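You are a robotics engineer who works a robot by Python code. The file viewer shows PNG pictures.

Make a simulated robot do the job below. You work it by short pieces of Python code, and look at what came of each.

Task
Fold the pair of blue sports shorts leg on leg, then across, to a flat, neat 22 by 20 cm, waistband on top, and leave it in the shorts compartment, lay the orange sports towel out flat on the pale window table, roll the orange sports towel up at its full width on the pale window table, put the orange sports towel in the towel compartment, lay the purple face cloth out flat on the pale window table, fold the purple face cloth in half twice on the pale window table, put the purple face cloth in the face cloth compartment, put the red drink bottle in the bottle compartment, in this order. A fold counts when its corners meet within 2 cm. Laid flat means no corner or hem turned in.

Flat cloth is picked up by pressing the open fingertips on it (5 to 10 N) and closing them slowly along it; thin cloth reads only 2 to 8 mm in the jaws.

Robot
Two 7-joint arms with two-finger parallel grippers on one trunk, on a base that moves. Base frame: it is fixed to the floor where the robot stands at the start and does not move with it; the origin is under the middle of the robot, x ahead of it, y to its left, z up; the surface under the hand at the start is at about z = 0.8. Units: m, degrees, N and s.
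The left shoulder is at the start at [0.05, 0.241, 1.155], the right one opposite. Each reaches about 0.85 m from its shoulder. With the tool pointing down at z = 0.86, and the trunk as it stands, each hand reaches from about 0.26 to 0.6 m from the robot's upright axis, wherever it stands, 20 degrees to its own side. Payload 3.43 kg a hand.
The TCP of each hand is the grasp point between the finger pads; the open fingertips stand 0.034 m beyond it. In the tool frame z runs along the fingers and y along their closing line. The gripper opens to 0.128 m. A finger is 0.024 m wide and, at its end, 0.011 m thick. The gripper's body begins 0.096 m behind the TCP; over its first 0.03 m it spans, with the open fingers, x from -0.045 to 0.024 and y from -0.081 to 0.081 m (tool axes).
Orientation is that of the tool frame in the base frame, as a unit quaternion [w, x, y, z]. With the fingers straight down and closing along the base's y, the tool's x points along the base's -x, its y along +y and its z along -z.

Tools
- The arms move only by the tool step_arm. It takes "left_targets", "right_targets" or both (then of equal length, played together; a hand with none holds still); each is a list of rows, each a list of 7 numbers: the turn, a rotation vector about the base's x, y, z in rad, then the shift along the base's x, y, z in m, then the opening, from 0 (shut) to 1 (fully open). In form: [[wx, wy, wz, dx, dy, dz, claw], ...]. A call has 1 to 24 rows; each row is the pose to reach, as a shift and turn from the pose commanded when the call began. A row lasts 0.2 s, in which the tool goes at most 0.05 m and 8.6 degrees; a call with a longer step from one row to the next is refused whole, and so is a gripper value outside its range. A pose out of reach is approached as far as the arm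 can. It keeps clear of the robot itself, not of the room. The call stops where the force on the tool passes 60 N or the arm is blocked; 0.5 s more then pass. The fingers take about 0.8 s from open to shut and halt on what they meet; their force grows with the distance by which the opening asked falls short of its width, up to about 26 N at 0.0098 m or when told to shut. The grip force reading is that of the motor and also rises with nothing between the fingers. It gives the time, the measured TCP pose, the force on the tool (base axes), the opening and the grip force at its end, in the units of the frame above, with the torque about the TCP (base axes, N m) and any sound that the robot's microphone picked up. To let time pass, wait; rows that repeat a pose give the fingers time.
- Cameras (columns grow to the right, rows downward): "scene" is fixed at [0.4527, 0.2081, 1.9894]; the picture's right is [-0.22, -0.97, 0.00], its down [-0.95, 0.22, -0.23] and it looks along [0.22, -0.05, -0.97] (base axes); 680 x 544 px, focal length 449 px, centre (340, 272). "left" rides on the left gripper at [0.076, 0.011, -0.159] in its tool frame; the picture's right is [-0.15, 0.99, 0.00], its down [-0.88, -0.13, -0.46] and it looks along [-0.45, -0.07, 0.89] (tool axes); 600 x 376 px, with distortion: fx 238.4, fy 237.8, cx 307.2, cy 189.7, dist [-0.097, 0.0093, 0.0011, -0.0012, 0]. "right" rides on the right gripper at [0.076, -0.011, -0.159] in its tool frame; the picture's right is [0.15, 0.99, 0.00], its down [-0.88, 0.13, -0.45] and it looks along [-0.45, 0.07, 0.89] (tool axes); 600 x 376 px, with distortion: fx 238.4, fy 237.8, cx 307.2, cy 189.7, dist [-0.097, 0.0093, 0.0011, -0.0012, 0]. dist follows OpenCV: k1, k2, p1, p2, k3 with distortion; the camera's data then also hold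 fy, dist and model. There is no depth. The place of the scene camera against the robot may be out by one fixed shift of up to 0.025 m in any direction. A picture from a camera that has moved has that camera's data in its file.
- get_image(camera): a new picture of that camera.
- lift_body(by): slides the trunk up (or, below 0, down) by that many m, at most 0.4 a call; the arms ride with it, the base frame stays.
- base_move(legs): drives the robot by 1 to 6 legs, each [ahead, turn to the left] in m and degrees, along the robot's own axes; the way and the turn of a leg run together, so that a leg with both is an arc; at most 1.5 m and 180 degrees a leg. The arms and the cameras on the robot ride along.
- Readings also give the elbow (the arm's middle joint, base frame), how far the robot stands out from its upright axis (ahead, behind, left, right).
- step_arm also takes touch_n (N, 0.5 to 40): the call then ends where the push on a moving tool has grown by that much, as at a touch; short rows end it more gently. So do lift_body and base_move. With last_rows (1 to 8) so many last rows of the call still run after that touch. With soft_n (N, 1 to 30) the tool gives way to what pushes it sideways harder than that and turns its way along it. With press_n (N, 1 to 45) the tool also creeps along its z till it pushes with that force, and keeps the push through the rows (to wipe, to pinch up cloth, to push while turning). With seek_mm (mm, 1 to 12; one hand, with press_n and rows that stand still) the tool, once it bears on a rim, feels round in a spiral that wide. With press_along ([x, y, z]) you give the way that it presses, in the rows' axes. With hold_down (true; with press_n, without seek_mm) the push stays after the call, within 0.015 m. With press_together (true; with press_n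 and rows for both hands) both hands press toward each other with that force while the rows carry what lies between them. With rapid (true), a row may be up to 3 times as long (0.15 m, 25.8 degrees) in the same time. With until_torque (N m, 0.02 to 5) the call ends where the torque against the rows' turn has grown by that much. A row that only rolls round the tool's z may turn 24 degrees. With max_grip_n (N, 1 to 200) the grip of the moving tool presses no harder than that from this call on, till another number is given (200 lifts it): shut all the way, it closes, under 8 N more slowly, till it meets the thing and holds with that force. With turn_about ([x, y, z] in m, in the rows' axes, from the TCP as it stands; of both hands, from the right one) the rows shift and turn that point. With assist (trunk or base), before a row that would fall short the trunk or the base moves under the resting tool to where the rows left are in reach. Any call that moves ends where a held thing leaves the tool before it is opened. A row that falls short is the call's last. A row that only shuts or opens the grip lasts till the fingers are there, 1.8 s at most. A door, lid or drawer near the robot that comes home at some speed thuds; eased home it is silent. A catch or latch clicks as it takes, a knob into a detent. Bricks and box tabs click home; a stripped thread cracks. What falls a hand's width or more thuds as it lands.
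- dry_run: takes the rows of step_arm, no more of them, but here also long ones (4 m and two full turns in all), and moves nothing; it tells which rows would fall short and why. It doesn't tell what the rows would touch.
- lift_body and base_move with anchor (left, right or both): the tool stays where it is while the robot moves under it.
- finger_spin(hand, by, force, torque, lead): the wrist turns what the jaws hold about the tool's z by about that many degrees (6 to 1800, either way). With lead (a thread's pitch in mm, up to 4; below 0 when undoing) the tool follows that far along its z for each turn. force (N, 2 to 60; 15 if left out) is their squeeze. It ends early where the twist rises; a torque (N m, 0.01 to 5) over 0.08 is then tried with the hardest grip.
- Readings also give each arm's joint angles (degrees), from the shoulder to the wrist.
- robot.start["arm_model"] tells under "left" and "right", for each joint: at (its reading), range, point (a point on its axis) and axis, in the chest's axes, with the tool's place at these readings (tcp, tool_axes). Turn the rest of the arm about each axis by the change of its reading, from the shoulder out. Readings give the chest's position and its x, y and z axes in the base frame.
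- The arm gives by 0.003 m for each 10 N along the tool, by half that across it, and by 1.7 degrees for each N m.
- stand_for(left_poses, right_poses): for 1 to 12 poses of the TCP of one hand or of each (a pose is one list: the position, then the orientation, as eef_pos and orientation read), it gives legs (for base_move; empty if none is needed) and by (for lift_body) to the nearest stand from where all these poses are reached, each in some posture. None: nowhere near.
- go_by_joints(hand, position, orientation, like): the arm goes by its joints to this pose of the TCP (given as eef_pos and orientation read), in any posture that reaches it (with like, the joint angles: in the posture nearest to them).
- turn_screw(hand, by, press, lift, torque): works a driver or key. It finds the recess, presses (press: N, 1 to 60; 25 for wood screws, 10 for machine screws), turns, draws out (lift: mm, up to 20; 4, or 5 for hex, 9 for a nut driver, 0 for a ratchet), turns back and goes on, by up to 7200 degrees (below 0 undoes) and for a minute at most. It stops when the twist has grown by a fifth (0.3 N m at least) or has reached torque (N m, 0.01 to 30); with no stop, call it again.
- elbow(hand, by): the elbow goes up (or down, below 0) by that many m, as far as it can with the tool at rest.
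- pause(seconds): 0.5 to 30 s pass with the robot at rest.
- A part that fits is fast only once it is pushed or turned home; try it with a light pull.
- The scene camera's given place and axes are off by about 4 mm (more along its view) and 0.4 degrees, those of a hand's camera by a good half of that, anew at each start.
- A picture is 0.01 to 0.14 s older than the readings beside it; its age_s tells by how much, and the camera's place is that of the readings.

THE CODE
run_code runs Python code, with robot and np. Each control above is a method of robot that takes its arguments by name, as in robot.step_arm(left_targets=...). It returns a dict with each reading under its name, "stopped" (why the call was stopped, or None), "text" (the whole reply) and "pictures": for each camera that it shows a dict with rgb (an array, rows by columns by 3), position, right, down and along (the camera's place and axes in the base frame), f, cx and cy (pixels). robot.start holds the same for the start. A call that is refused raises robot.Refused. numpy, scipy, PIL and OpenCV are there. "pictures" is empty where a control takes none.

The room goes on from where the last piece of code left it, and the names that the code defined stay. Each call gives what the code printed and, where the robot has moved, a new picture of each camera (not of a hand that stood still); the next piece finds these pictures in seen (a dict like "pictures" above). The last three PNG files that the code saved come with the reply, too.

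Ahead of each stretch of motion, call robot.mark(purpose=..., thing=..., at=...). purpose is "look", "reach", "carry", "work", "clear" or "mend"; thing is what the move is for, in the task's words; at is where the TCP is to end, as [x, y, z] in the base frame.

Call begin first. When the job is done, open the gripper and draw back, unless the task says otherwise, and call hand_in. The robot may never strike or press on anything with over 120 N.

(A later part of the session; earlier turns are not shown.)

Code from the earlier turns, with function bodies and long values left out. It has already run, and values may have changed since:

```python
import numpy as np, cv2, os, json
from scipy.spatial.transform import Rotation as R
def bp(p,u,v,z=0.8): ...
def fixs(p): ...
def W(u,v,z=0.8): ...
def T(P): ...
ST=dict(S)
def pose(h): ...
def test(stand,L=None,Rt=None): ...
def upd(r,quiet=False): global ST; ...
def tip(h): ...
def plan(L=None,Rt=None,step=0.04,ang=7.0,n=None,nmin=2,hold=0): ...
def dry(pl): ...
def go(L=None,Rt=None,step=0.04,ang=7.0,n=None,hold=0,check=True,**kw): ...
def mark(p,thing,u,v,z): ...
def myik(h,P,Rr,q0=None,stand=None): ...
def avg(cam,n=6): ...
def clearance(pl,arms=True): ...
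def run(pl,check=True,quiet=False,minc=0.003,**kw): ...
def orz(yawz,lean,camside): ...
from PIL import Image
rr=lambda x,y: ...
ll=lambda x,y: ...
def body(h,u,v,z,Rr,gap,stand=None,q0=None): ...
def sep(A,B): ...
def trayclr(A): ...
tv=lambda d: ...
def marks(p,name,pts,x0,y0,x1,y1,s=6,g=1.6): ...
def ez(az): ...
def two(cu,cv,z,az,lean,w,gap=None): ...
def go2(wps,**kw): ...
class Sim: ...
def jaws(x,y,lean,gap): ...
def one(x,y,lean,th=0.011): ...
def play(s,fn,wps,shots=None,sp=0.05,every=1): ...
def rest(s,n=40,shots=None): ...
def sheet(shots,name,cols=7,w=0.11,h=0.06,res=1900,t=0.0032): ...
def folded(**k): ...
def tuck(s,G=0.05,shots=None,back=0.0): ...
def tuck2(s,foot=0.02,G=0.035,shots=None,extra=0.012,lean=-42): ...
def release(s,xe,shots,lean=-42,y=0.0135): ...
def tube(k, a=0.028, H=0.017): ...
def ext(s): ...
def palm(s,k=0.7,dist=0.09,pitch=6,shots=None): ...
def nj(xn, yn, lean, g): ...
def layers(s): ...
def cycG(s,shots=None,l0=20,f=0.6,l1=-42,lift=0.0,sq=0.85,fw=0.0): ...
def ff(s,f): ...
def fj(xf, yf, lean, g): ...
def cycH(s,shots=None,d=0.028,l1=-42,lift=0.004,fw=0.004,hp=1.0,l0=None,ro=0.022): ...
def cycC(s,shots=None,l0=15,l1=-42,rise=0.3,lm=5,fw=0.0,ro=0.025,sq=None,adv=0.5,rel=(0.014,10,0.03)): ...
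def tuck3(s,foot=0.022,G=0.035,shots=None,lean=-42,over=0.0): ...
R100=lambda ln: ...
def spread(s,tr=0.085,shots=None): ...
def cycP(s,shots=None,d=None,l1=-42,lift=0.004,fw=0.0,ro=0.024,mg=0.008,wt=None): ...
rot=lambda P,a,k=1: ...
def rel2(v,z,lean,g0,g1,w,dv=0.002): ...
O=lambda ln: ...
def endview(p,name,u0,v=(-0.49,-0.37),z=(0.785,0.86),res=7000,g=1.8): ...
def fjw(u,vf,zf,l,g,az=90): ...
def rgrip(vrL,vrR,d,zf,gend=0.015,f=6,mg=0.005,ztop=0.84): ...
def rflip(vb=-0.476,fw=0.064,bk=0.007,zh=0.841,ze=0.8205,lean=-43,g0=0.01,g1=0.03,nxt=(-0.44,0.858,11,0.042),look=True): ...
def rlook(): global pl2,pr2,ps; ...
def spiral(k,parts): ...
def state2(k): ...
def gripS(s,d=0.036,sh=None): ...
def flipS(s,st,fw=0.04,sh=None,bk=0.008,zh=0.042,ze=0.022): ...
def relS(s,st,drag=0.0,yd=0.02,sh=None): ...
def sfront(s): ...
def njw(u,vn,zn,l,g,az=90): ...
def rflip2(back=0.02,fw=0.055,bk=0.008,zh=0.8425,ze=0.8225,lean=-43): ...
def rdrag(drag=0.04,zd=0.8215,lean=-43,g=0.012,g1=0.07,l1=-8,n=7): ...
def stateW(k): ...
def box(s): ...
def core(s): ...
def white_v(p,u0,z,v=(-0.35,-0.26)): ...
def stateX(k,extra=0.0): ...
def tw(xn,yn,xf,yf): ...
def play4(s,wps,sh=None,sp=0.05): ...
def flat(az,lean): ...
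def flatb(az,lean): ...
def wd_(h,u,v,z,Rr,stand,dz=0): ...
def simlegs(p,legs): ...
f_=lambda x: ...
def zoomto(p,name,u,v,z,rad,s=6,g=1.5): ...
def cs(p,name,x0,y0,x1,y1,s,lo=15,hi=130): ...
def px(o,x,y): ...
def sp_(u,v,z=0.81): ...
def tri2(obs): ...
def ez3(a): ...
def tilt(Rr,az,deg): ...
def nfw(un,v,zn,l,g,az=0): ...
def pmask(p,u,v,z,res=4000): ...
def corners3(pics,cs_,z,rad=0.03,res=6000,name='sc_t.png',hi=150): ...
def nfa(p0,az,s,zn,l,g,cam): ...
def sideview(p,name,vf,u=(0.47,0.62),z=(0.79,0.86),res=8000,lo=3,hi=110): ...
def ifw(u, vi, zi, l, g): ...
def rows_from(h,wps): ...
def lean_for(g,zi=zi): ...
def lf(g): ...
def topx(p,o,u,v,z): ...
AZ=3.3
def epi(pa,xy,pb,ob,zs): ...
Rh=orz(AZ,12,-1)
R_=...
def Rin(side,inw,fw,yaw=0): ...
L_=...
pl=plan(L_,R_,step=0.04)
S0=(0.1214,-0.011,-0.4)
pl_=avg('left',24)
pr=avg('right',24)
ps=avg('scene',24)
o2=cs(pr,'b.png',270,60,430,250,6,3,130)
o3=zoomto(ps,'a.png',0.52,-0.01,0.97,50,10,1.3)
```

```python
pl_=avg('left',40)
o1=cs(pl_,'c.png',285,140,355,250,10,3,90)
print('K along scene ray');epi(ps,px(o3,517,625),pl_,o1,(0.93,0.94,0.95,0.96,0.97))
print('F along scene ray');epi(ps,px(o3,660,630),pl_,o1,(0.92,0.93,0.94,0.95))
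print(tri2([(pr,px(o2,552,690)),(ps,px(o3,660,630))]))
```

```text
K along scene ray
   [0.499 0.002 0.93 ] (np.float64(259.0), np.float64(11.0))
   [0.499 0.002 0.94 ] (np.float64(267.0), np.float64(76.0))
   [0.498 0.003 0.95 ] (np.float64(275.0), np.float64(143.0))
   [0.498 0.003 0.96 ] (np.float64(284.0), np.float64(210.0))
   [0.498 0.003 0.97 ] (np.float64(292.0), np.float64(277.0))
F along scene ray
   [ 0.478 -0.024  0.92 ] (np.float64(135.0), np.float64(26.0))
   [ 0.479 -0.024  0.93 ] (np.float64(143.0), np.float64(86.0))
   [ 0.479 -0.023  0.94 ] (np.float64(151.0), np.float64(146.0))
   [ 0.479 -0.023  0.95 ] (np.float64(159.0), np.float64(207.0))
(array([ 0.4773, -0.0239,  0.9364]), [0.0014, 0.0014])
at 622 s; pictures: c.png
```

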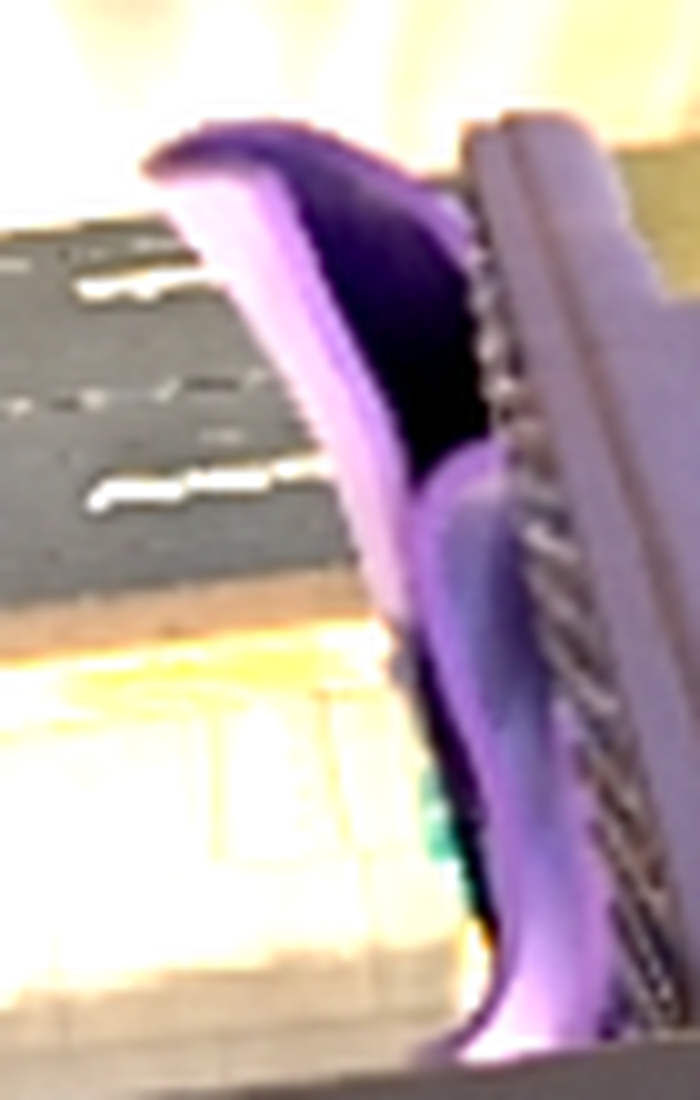

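```python
print(tri2([(pl_,px(o1,410,490)),(ps,px(o3,575,492))]),tri2([(pl_,px(o1,283,172)),(ps,px(o3,517,625))]))
Rc=Rin(1,74,0,yaw=-17)
zt=Rc.apply([0,0,1]);
for sg in (1,-1):
    Rq=R.from_rotvec(np.radians(15*sg)*zt)*Rc;print(sg,T(Rq.apply([0,1,0])).round(2),T(Rq.apply([0,0,1])).round(2))
n_=W(-0.8,0.39,0.45)
Rc=max([R.from_rotvec(np.radians(15*sg)*zt)*Rc for sg in (1,-1)],key=lambda q:abs(q.apply([0,1,0])@n_))
tgt=np.array([0.488,-0.021,0.957]);ztT=T(zt)
pre=tgt-0.04*ztT;print(pre)
pl=plan(L=[(0.503,0.07,0.982,Rin(1,66,0,yaw=-10),0.038),(*pre,Rc,0.034)],step=0.025)
print(clearance(pl),dry(plan(L=[(*pre,Rc,0.034),(*tgt,Rc,0.034)]))[:200])
mark('mend','purple face cloth',*tgt)
r=run(pl)
pl_=avg('left',24);pr=avg('right',24);ps=avg('scene',24)
o1=cs(pl_,'c.png',250,110,380,250,7,3,110)
o2=cs(pr,'b.png',270,100,430,260,6,3,130)
o3=zoomto(ps,'a.png',0.50,0.0,0.96,35,14,1.3)
```

```text
(array([ 0.5126, -0.0236,  0.9987]), [0.0013, 0.0013]) (array([0.4987, 0.0026, 0.9545]), [0.0003, 0.0003])
1 [ 0.9  -0.35  0.25] [-0.28 -0.92 -0.28]
-1 [ 0.94 -0.21 -0.25] [-0.28 -0.92 -0.28]
[0.4992 0.0158 0.968 ]
(0.121, 4, (0, 0)) every row is in reach
t=623.4 base [ 0.1214 -0.011 ] -0.4 chestz 1.1513
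   left tip [0.4989 0.0166 0.9684] gap 0.0339 gf 0.1 F [1. 2. 3.] q [ 78  54 -94 100 160 -58 -80]
   right tip [ 0.5405 -0.0708  1.0807] gap 0.0087 gf 19.2 F [0.5 1.5 1.4] q [ 133   23 -104  103  -62   83  160]
at 634 s; pictures: scene, left, c.png, b.png, a.png
```

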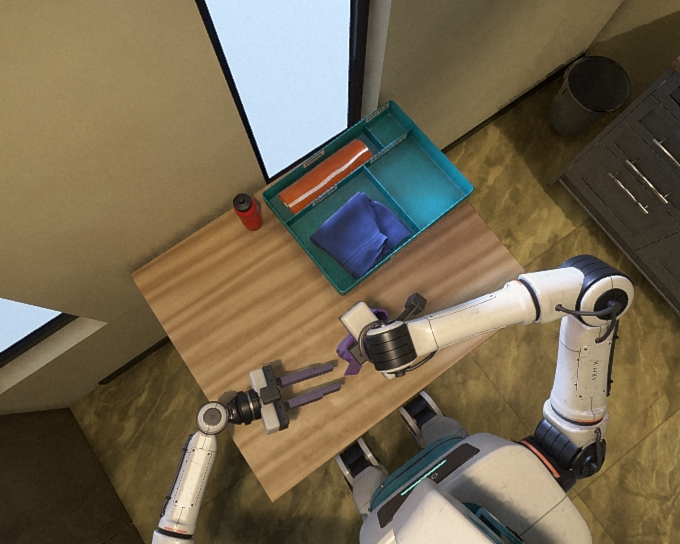

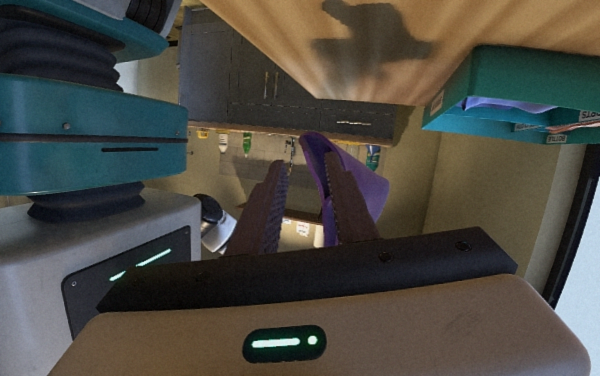

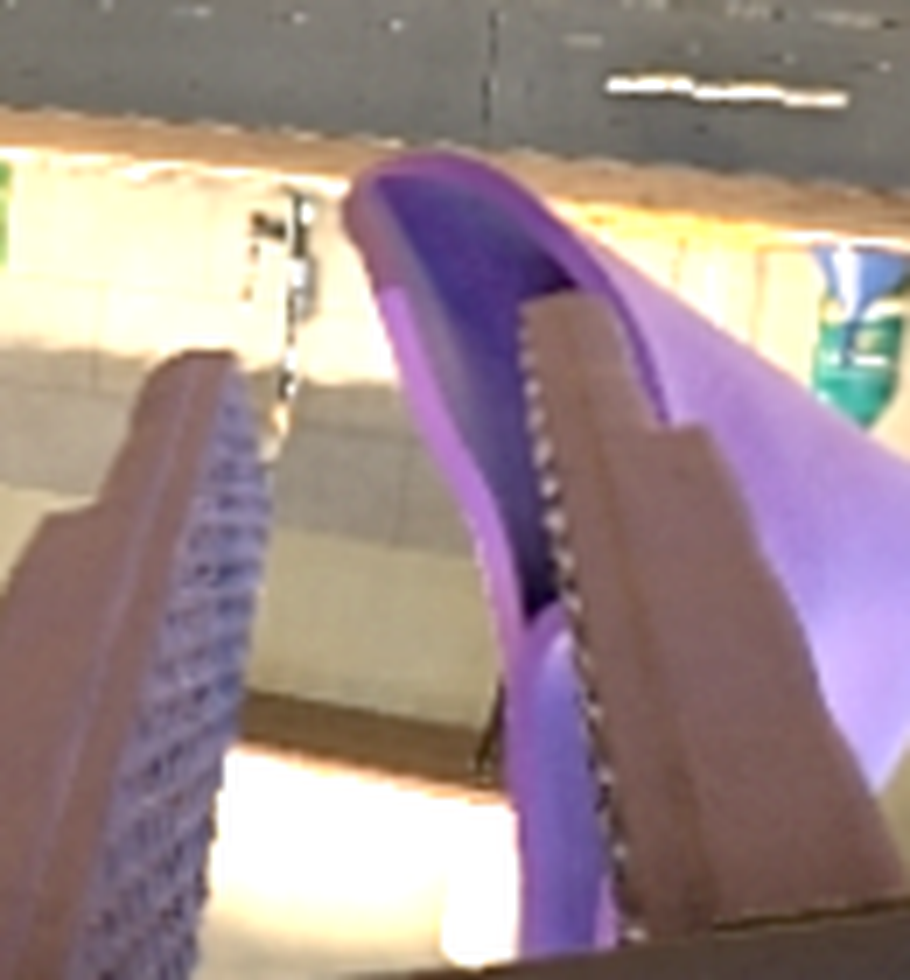

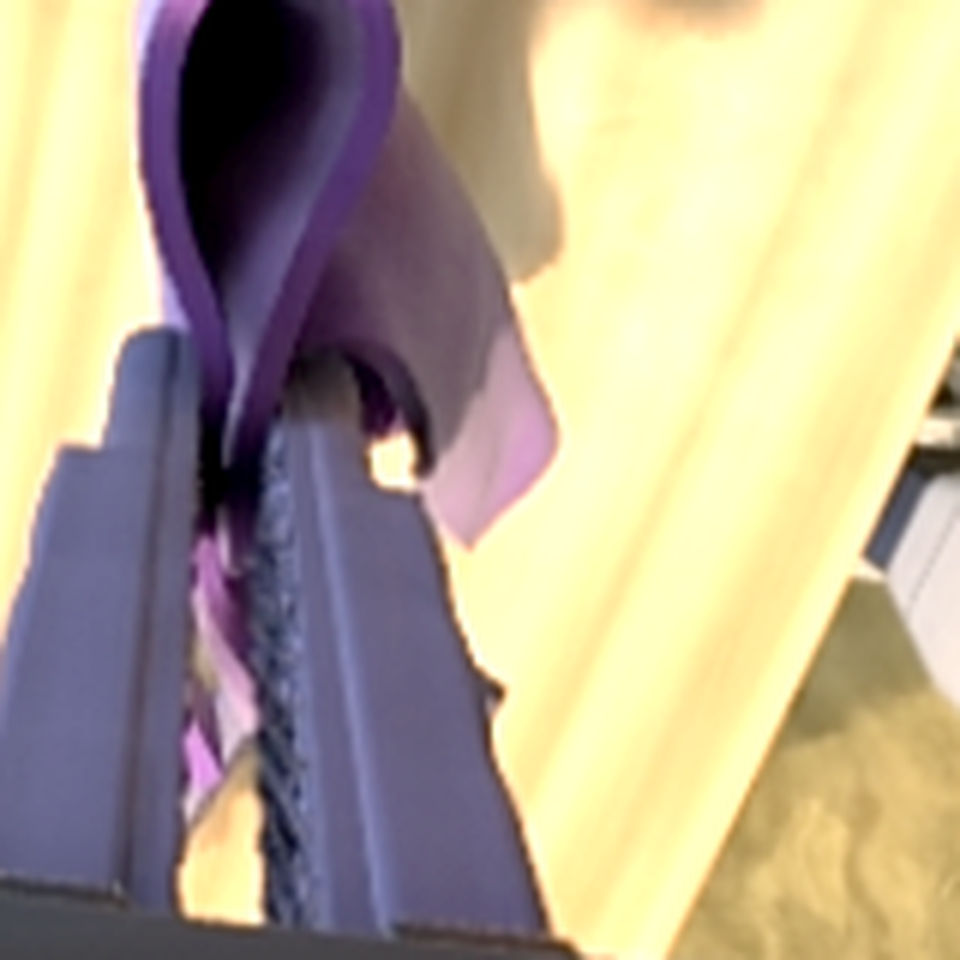

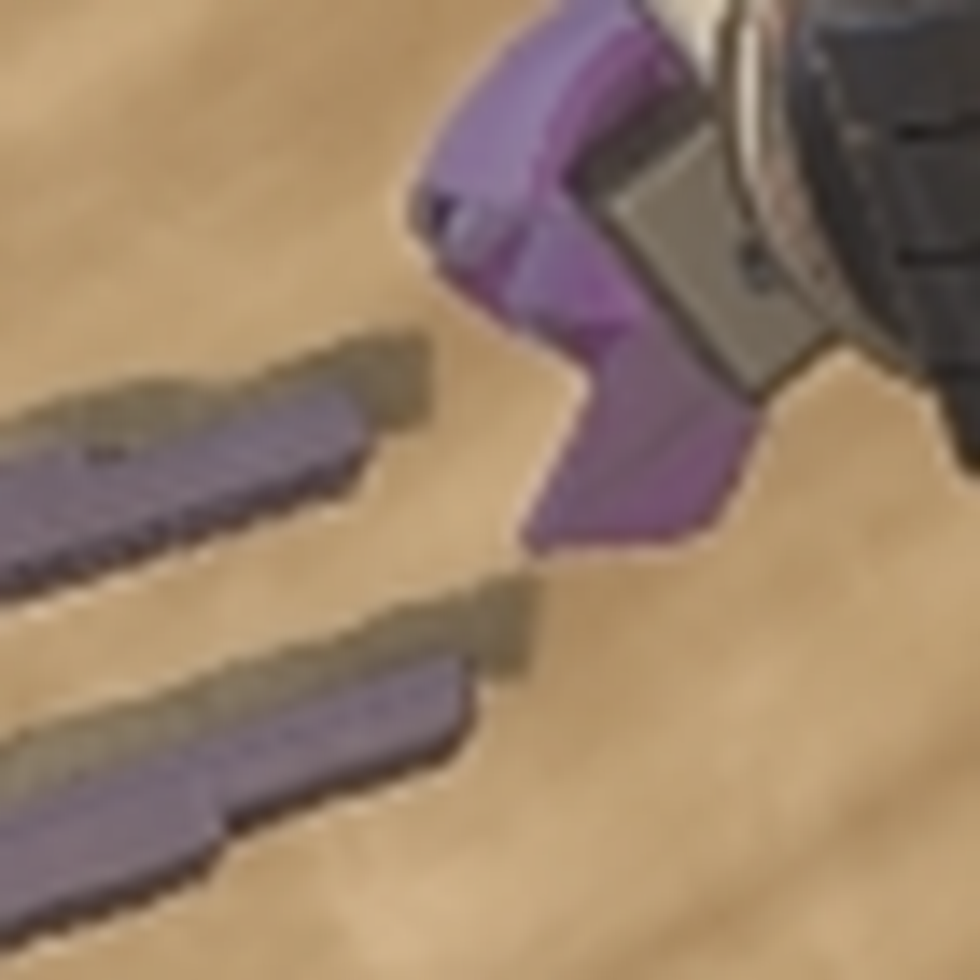

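```python
Kp,res=tri2([(pl_,px(o1,393,290)),(pr,px(o2,470,548)),(ps,px(o3,530,548))]);print(Kp,res)
Fp,res=tri2([(pl_,px(o1,355,190)),(pr,px(o2,557,450)),(ps,px(o3,712,530))]);print(Fp,res)
def intool(h,q):
    p_,r_=pose(h);return (r_.inv().apply(W(*q)-p_)-[0,0,0.034]).round(4)
print(intool('left',Kp),intool('left',Fp))
```

```text
[ 0.4912 -0.0001  0.9544] [0.0006, 0.0022, 0.0018]
[ 0.4768 -0.0258  0.9414] [0.0003, 0.0015, 0.0013]
[ 0.0089 -0.0002  0.0213] [ 0.015  -0.0049  0.0526]
at 634 s; pictures: none, as the robot has not moved
```

```python
p_,r_=pose('left');tg=T(p_+r_.apply([-0.002,0.0,0.034+0.042]))
pl=plan(L=[(*tg,r_,0.034)],step=0.016)
last=pl['left'][-1]
pl['left']+= [(last[0],last[1],0.12),(last[0],last[1],0.0),(last[0],last[1],0.0)]
r=run(pl)
pl_=avg('left',6);pr=avg('right',6);ps=avg('scene',6)
o1=cs(pl_,'c.png',250,110,380,250,7,3,110)
o2=cs(pr,'b.png',270,100,430,260,6,3,130)
o3=zoomto(ps,'a.png',0.50,0.0,0.96,35,14,1.3)
```

```text
t=636.2 base [ 0.1214 -0.011 ] -0.4 chestz 1.1526
   left tip [ 0.4873 -0.0227  0.9585] gap 0.0030 gf 26.6 F [3.2 1.9 3.3] q [ 68  49 -84 102 150 -53 -72]
   right tip [ 0.5403 -0.0706  1.0805] gap 0.0087 gf 19.4 F [0.3 1.2 1. ] q [ 133   23 -104  103  -62   83  160]
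at 637 s; pictures: scene, left, c.png, b.png, a.png
```

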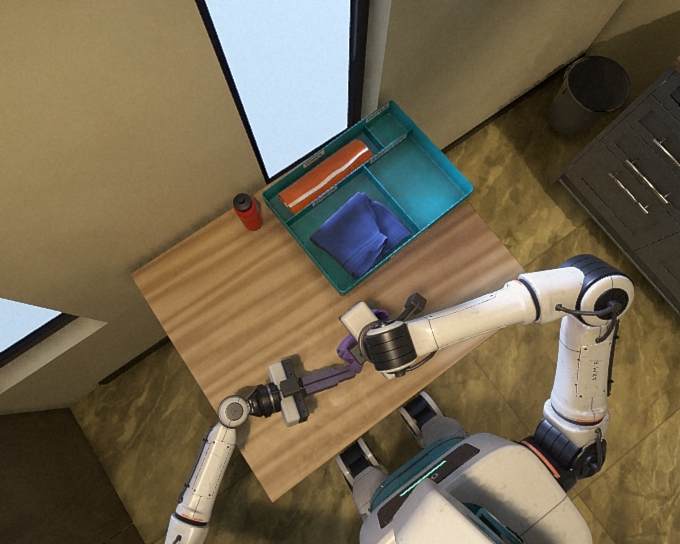

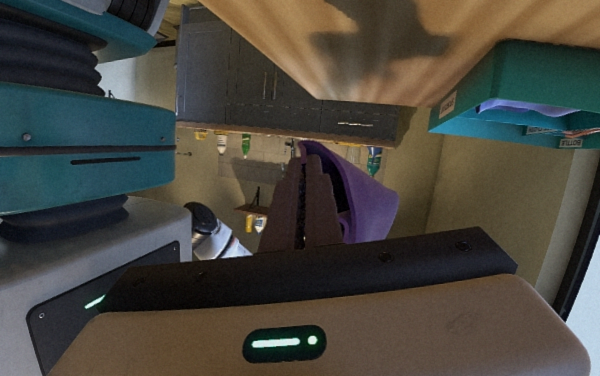

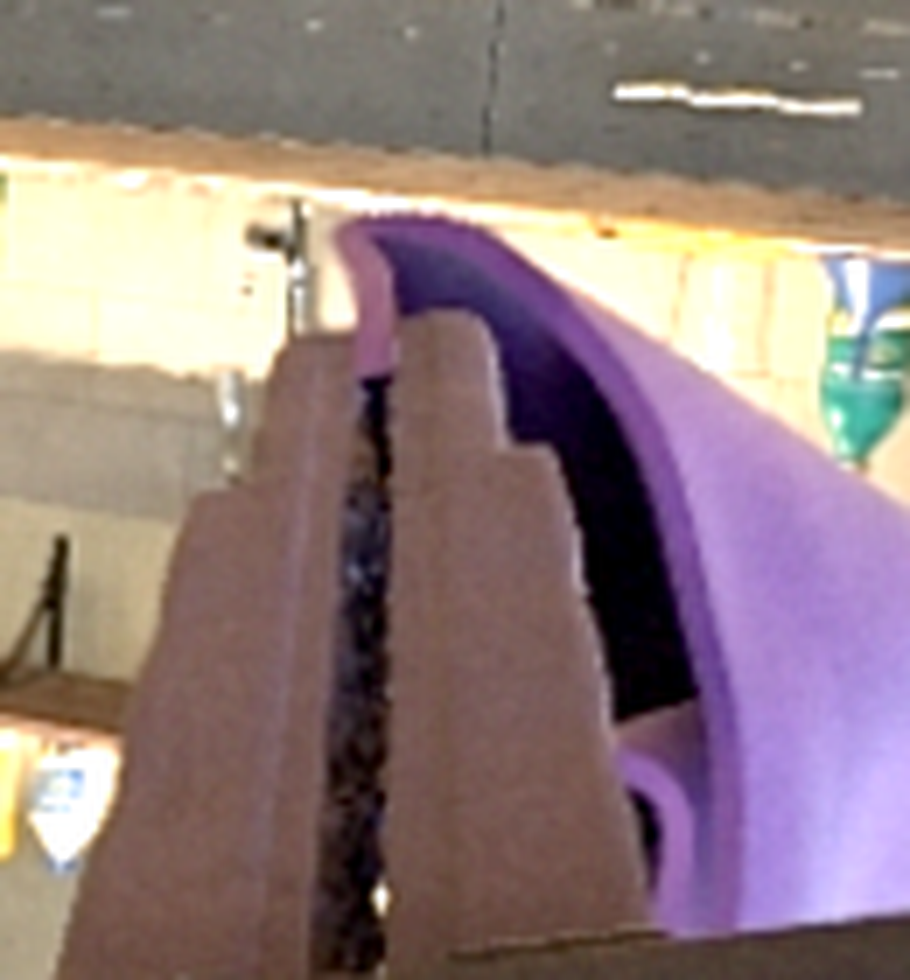

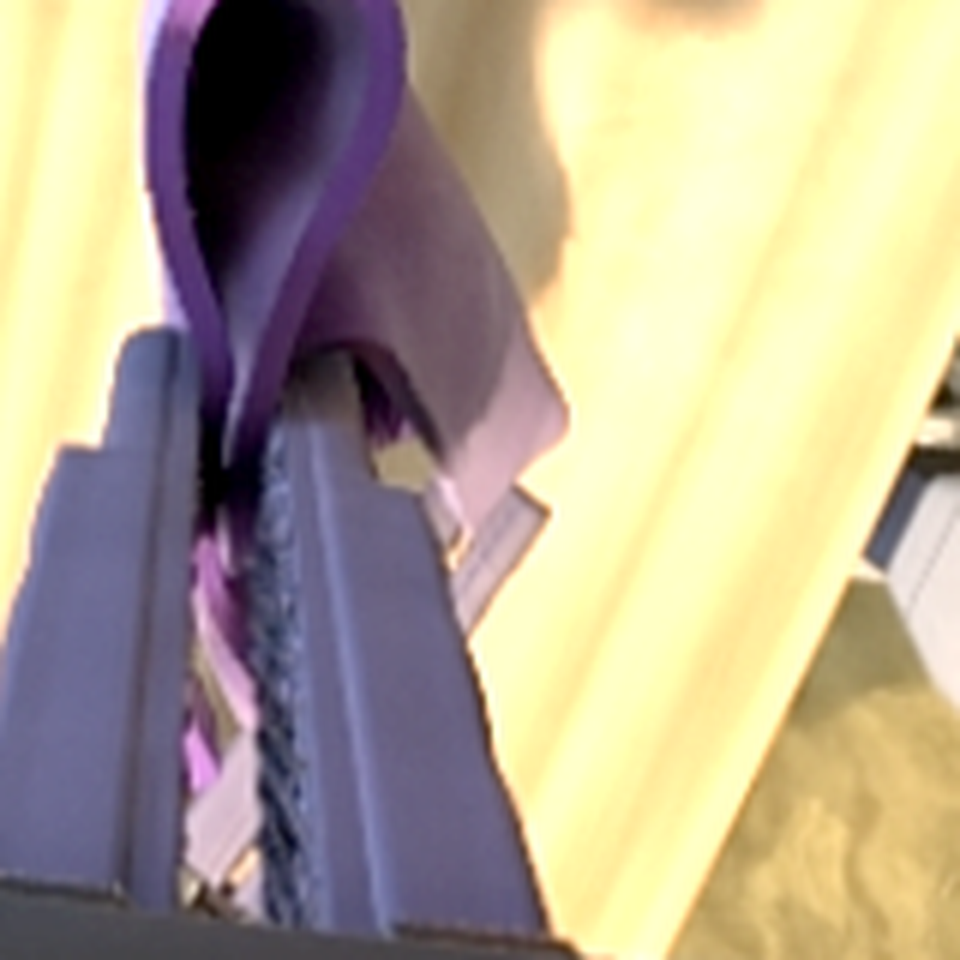

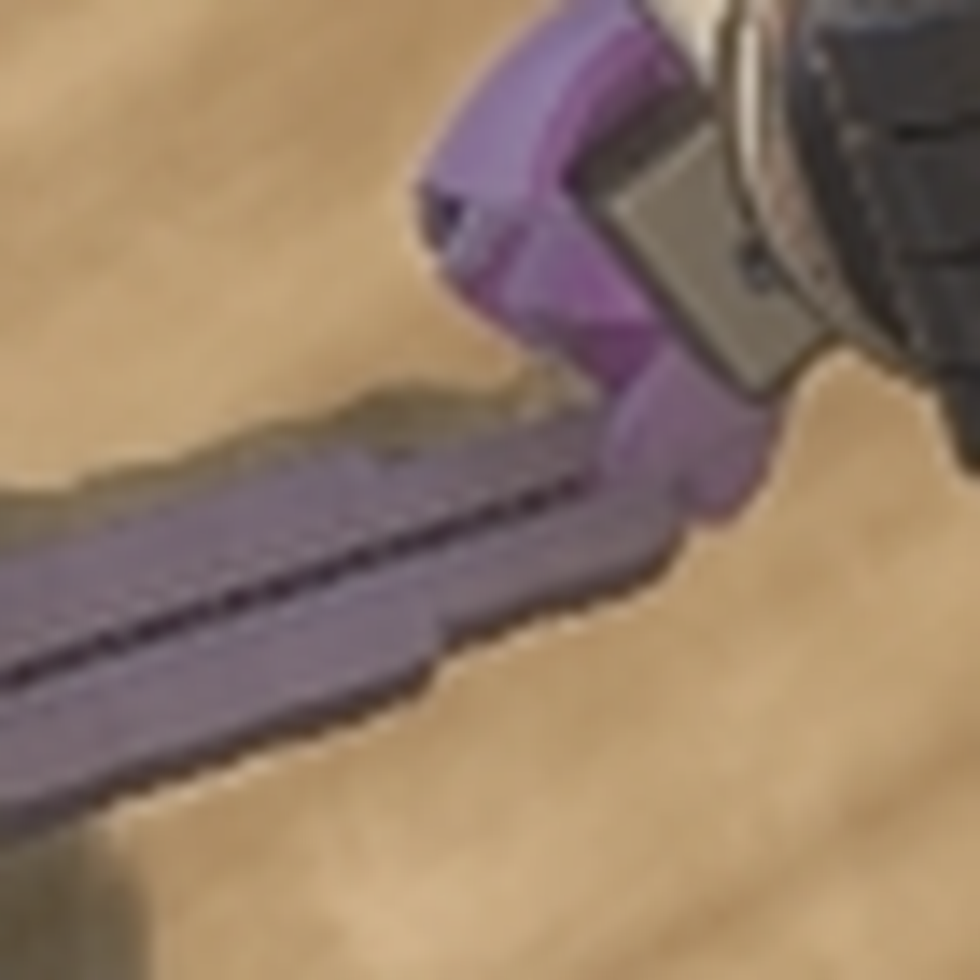

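```python
tR=tip('right');rR=pose('right')[1]
L_=[(0.498,0.025,1.01,Rin(1,65,0,yaw=-10),None),(0.512,0.065,1.085,Rin(1,55,0,yaw=-4),None),(0.518,0.075,1.115,Rin(1,52,0),None),(0.525,0.085,1.16,Rin(1,48,0),None),(0.53,0.09,1.19,Rin(1,45,0),None)]
R_=[(*tR,rR,None),(*tR,rR,None),(tR[0],tR[1]-0.004,tR[2]+0.004,rR,0.045),(0.535,-0.125,1.08,Rin(-1,22,6),0.045),(0.525,-0.15,1.0,Rin(-1,62,0),0.04)]
pl=plan(L_,R_,step=0.035,ang=7);print(len(pl['left']),clearance(pl),[round(c[2]*0.128,3) for c in pl['right']])
mark('mend','purple face cloth',0.53,0.09,1.19)
r=run(pl)
upd(robot.pause(seconds=1.5),quiet=True)
pl_=avg('left',4);pr=avg('right',4);ps=avg('scene',4)
Image.fromarray(pl_['rgb']).resize((1200,752),Image.LANCZOS).save('c.png')
Image.fromarray(pr['rgb']).resize((1200,752),Image.LANCZOS).save('b.png')
o3=zoomto(ps,'a.png',0.53,0.06,1.0,50,10,1.3)
```

```text
16 (0.098, 2, (0, 0)) [0.0, 0.0, 0.0, 0.0, 0.0, 0.027, 0.045, 0.045, 0.045, 0.045, 0.044, 0.043, 0.042, 0.042, 0.041, 0.04]
t=640.5 base [ 0.1214 -0.011 ] -0.4 chestz 1.1526
   left tip [0.5303 0.0899 1.1898] gap 0.0030 gf 25.8 F [2.2 0.9 0.9] q [108  54 -71  98 134 -83 -32]
   right tip [ 0.5246 -0.1502  0.9999] gap 0.0387 gf 0.1 F [-1.6  1.1  0.5] q [  95   74 -100  110  -30   56  102]
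at 649 s; pictures: scene, right, left, c.png, b.png, a.png
```

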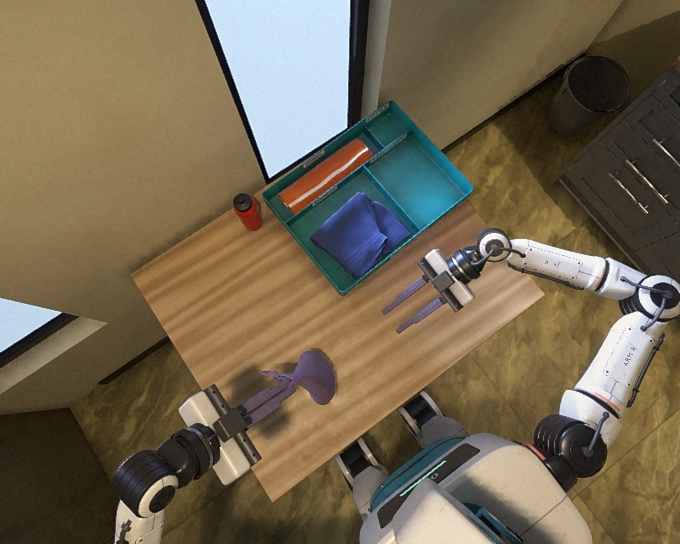

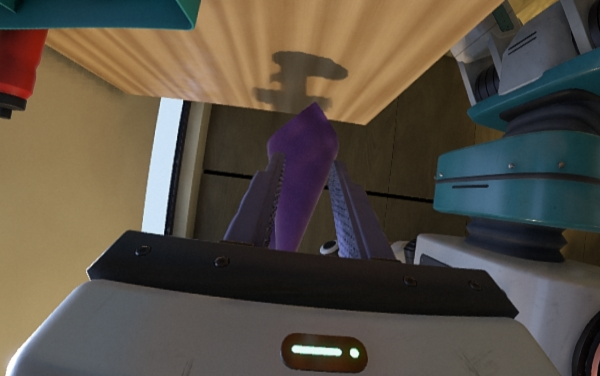

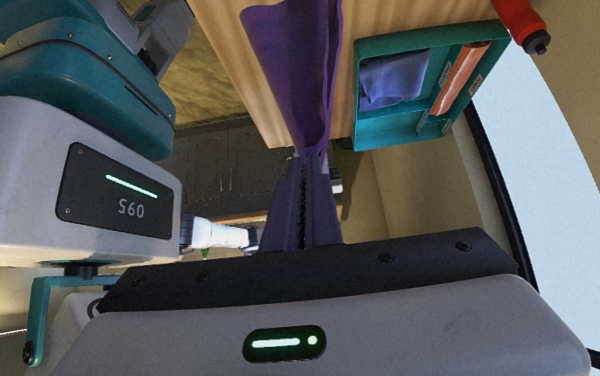

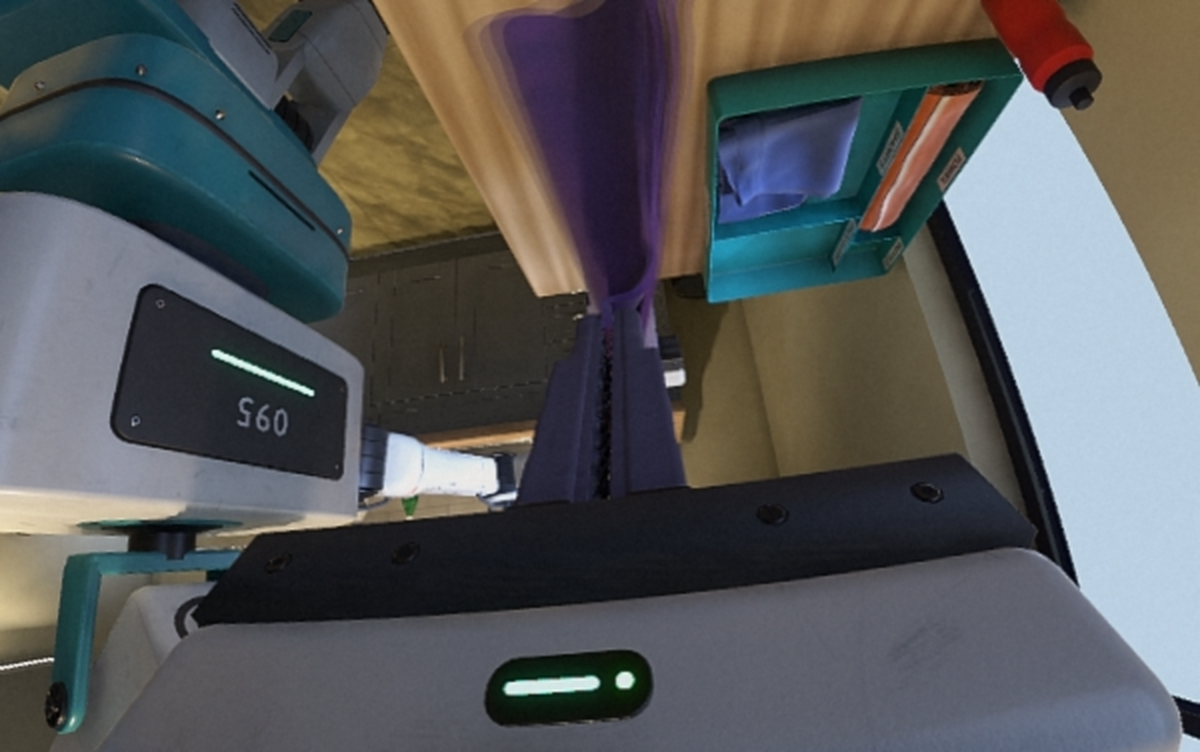

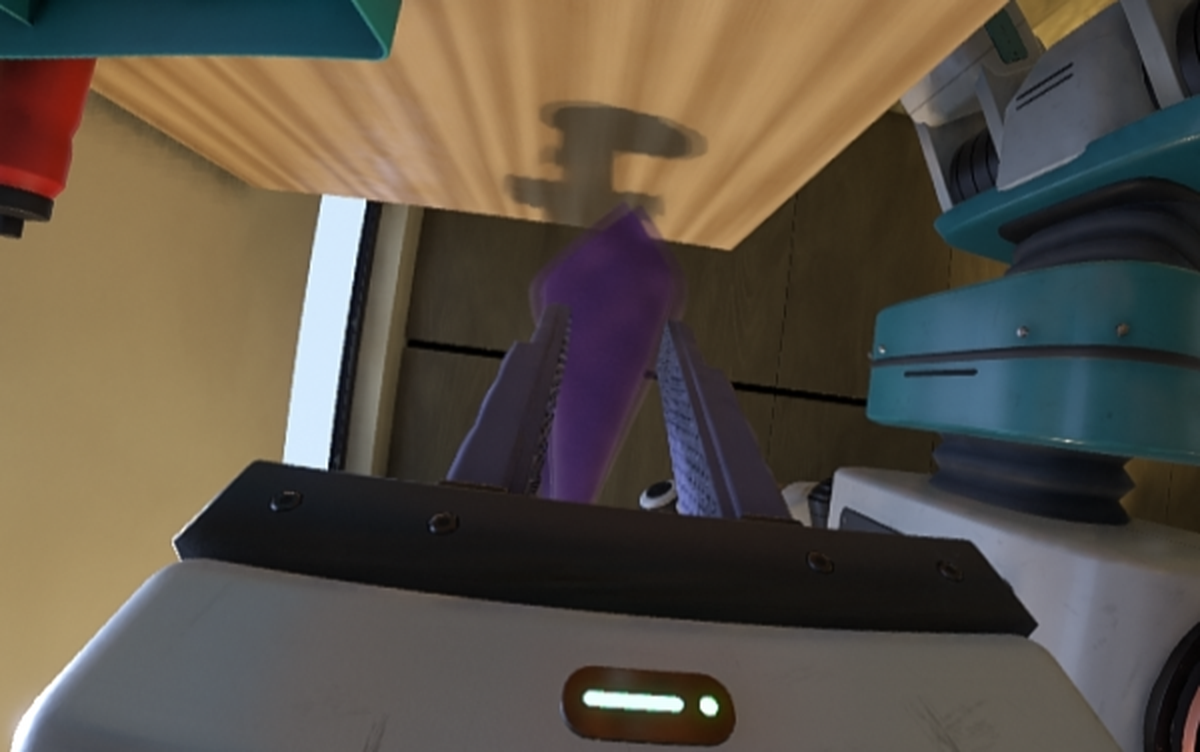

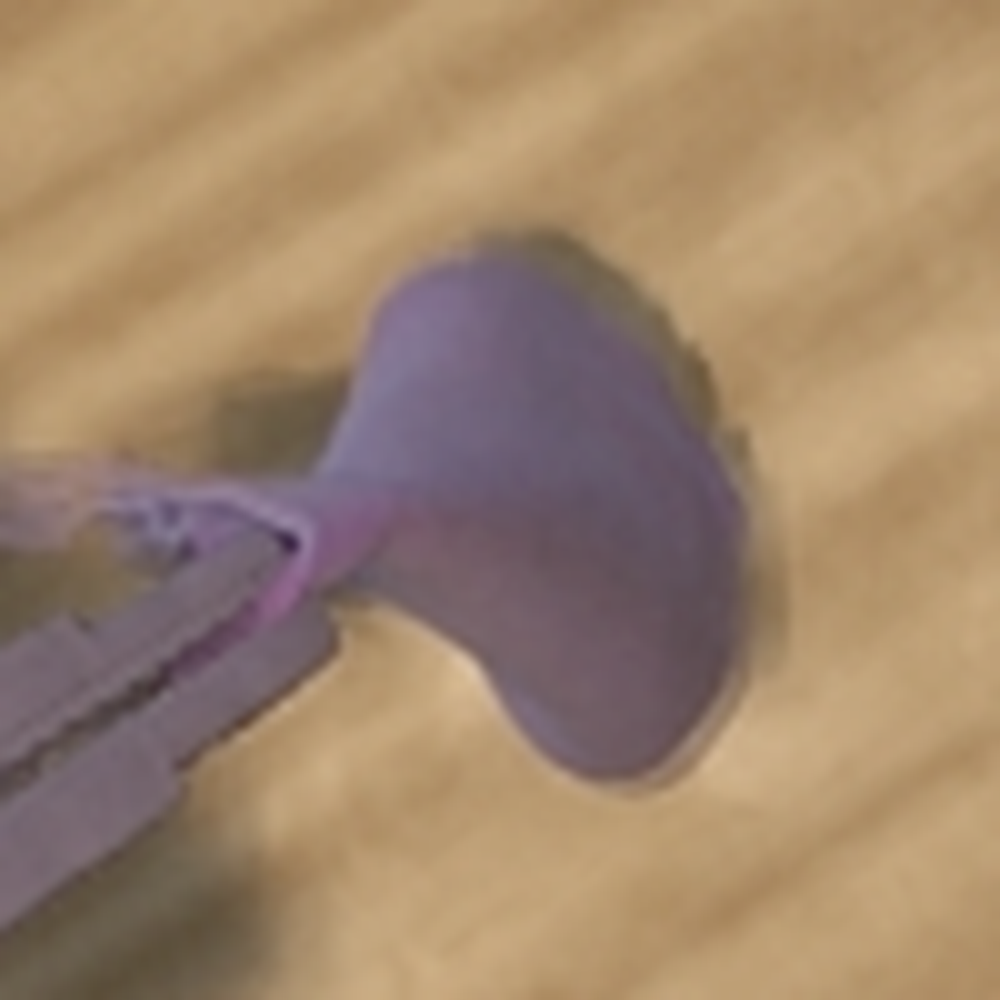

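```python
pl_=avg('left',3);pr=avg('right',3);ps=avg('scene',3)
o1=cs(pl_,'c.png',220,0,380,200,5,3,110)
o2=cs(pr,'b.png',250,90,370,260,6,3,110)
o3=zoomto(ps,'a.png',0.54,0.10,1.0,45,11,1.3)
print(ST['time'])
```

```text
642.3
at 650 s; pictures: c.png, b.png, a.png
```

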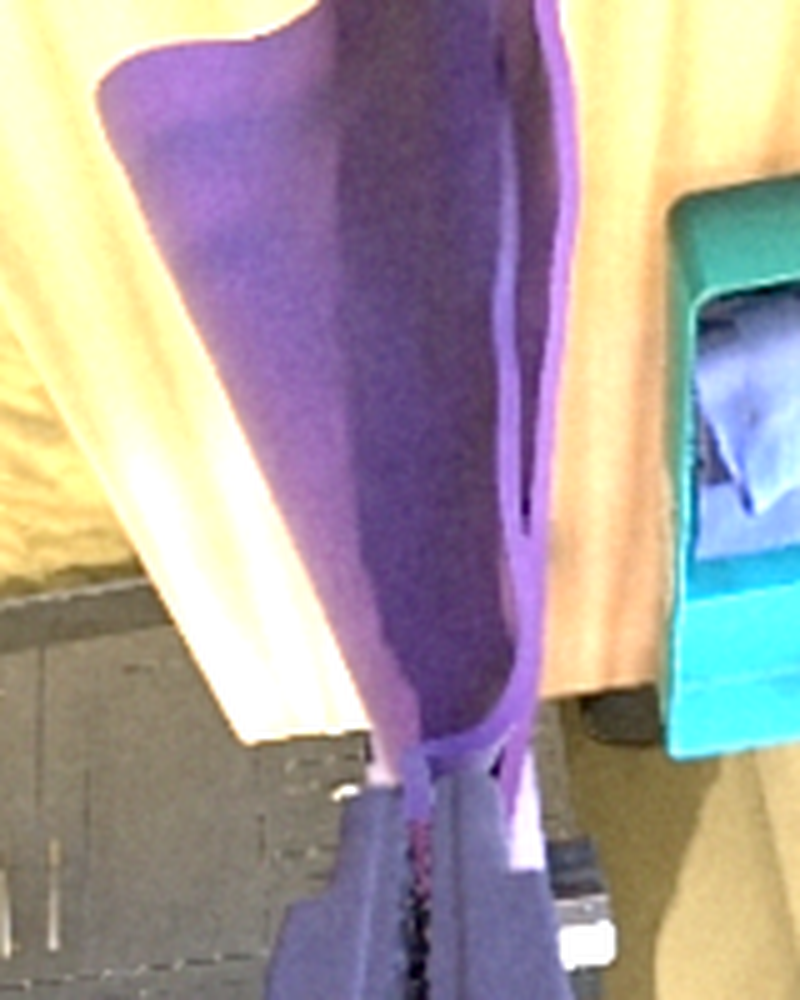

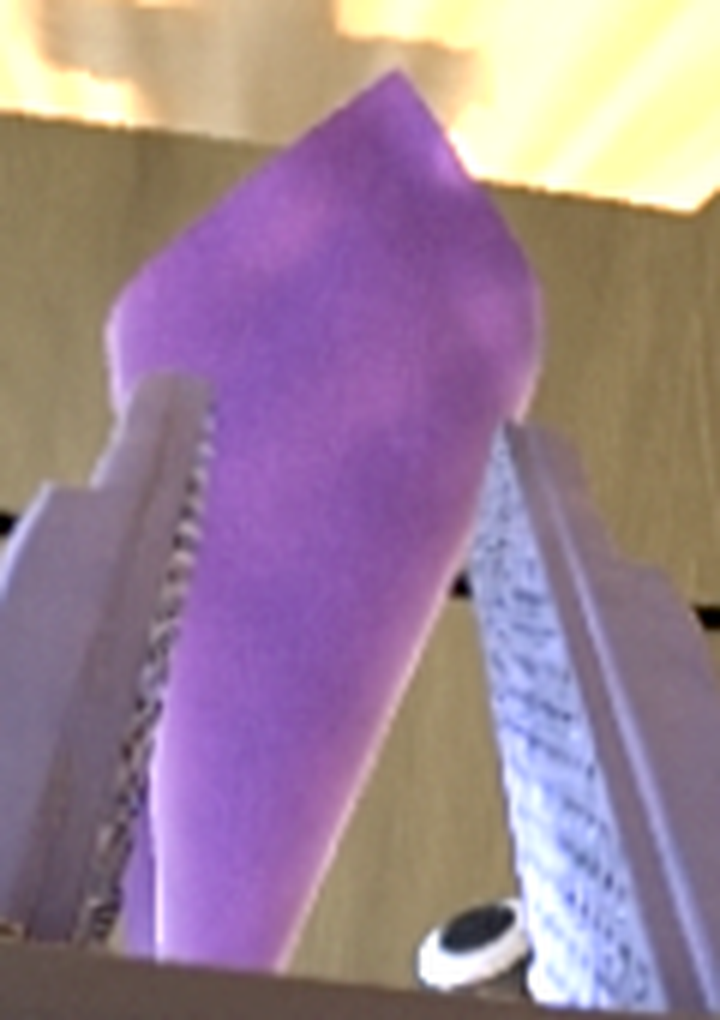

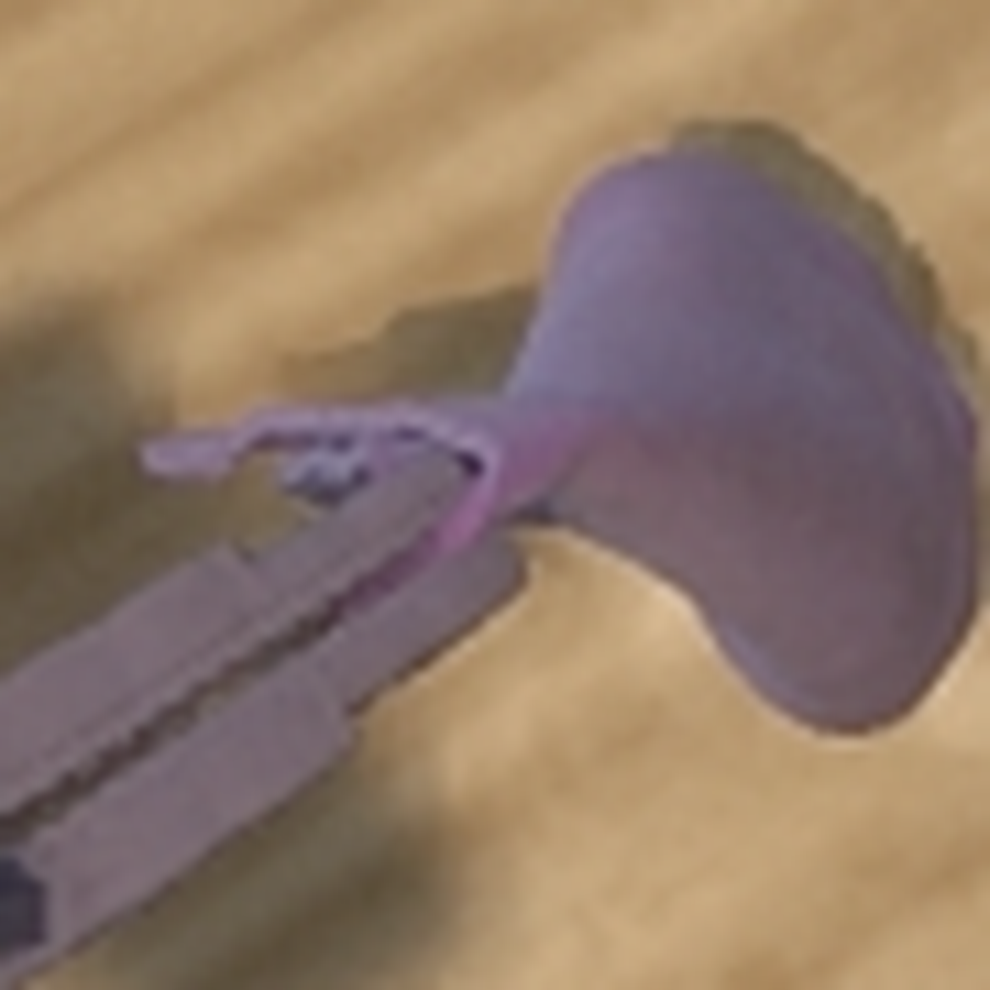

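```python
print('bottom',tri2([(pr,px(o2,397,68)),(ps,px(o3,975,420))]))
for z in (0.94,0.96,0.98): print(z,T(bp(fixs(ps),*px(o3,145,455),z)).round(3),T(bp(fixs(ps),*px(o3,290,485),z)).round(3))
for z in (1.17,1.13):
  for inw,yaw in ((0,0),(-20,0),(-30,0),(0,-45),(-20,-45),(0,-90),(-20,-90),(0,-120),(20,-120)):
    print(z,inw,yaw,dry(plan(L=[(0.52,0.12,z,Rin(1,inw,0,yaw),None)]))[:130])
```

```text
bottom (array([0.5086, 0.0178, 0.871 ]), [0.0063, 0.0063])
0.94 [0.596 0.161 0.94 ] [0.573 0.14  0.94 ]
0.96 [0.594 0.158 0.96 ] [0.572 0.137 0.96 ]
0.98 [0.592 0.155 0.98 ] [0.57  0.135 0.98 ]
1.17 0 0 every row is in reach
1.17 -20 0 every row is in reach
1.17 -30 0 every row is in reach
1.17 0 -45 every row is in reach
1.17 -20 -45 every row is in reach
1.17 0 -90 every row is in reach
1.17 -20 -90 every row is in reach
1.17 0 -120 every row is in reach
1.17 20 -120 every row is in reach
1.13 0 0 every row is in reach
1.13 -20 0 every row is in reach
1.13 -30 0 every row is in reach
1.13 0 -45 every row is in reach
1.13 -20 -45 every row is in reach
1.13 0 -90 every row is in reach
1.13 -20 -90 every row is in reach
1.13 0 -120 every row is in reach
1.13 20 -120 every row is in reach
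at 650 s; pictures: scene
```

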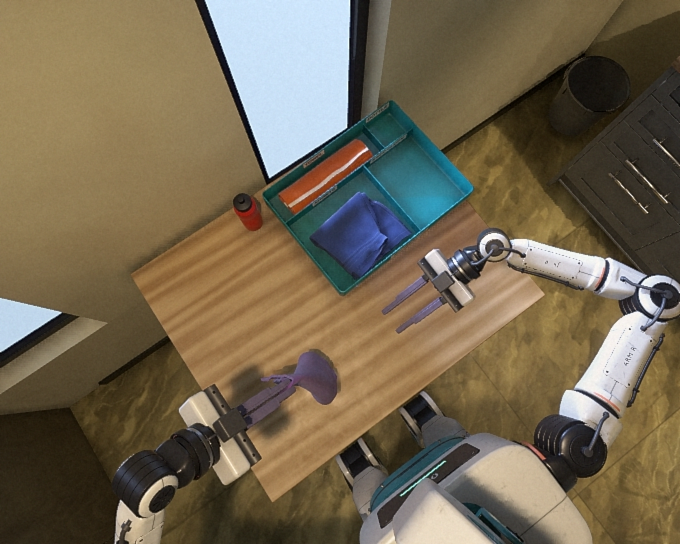

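```python
mark('mend','purple face cloth',0.52,0.12,1.165)
r=go(L=[(0.52,0.12,1.165,Rin(1,-22,0,-35),None)],ang=5)
upd(robot.pause(seconds=1.5),quiet=True)
pl_=avg('left',2);pr=avg('right',2);ps=avg('scene',2)
Image.fromarray(pl_['rgb']).resize((1200,752),Image.LANCZOS).save('c.png')
o2=cs(pr,'b.png',230,70,390,260,5,3,110)
o3=zoomto(ps,'a.png',0.53,0.10,1.0,50,10,1.3)
```

```text
t=653.0 base [ 0.1214 -0.011 ] -0.4 chestz 1.1529
   left tip [0.5199 0.1199 1.1659] gap 0.0030 gf 26.1 F [-0.8  0.3 -1.9] q [ 144   19 -105   96  122 -104  -57]
   right tip [ 0.5241 -0.1505  1.    ] gap 0.0387 gf 0.0 F [-1.5  0.4  1. ] q [  95   74 -100  110  -31   56  102]
at 658 s; pictures: scene, left, c.png, b.png, a.png
```

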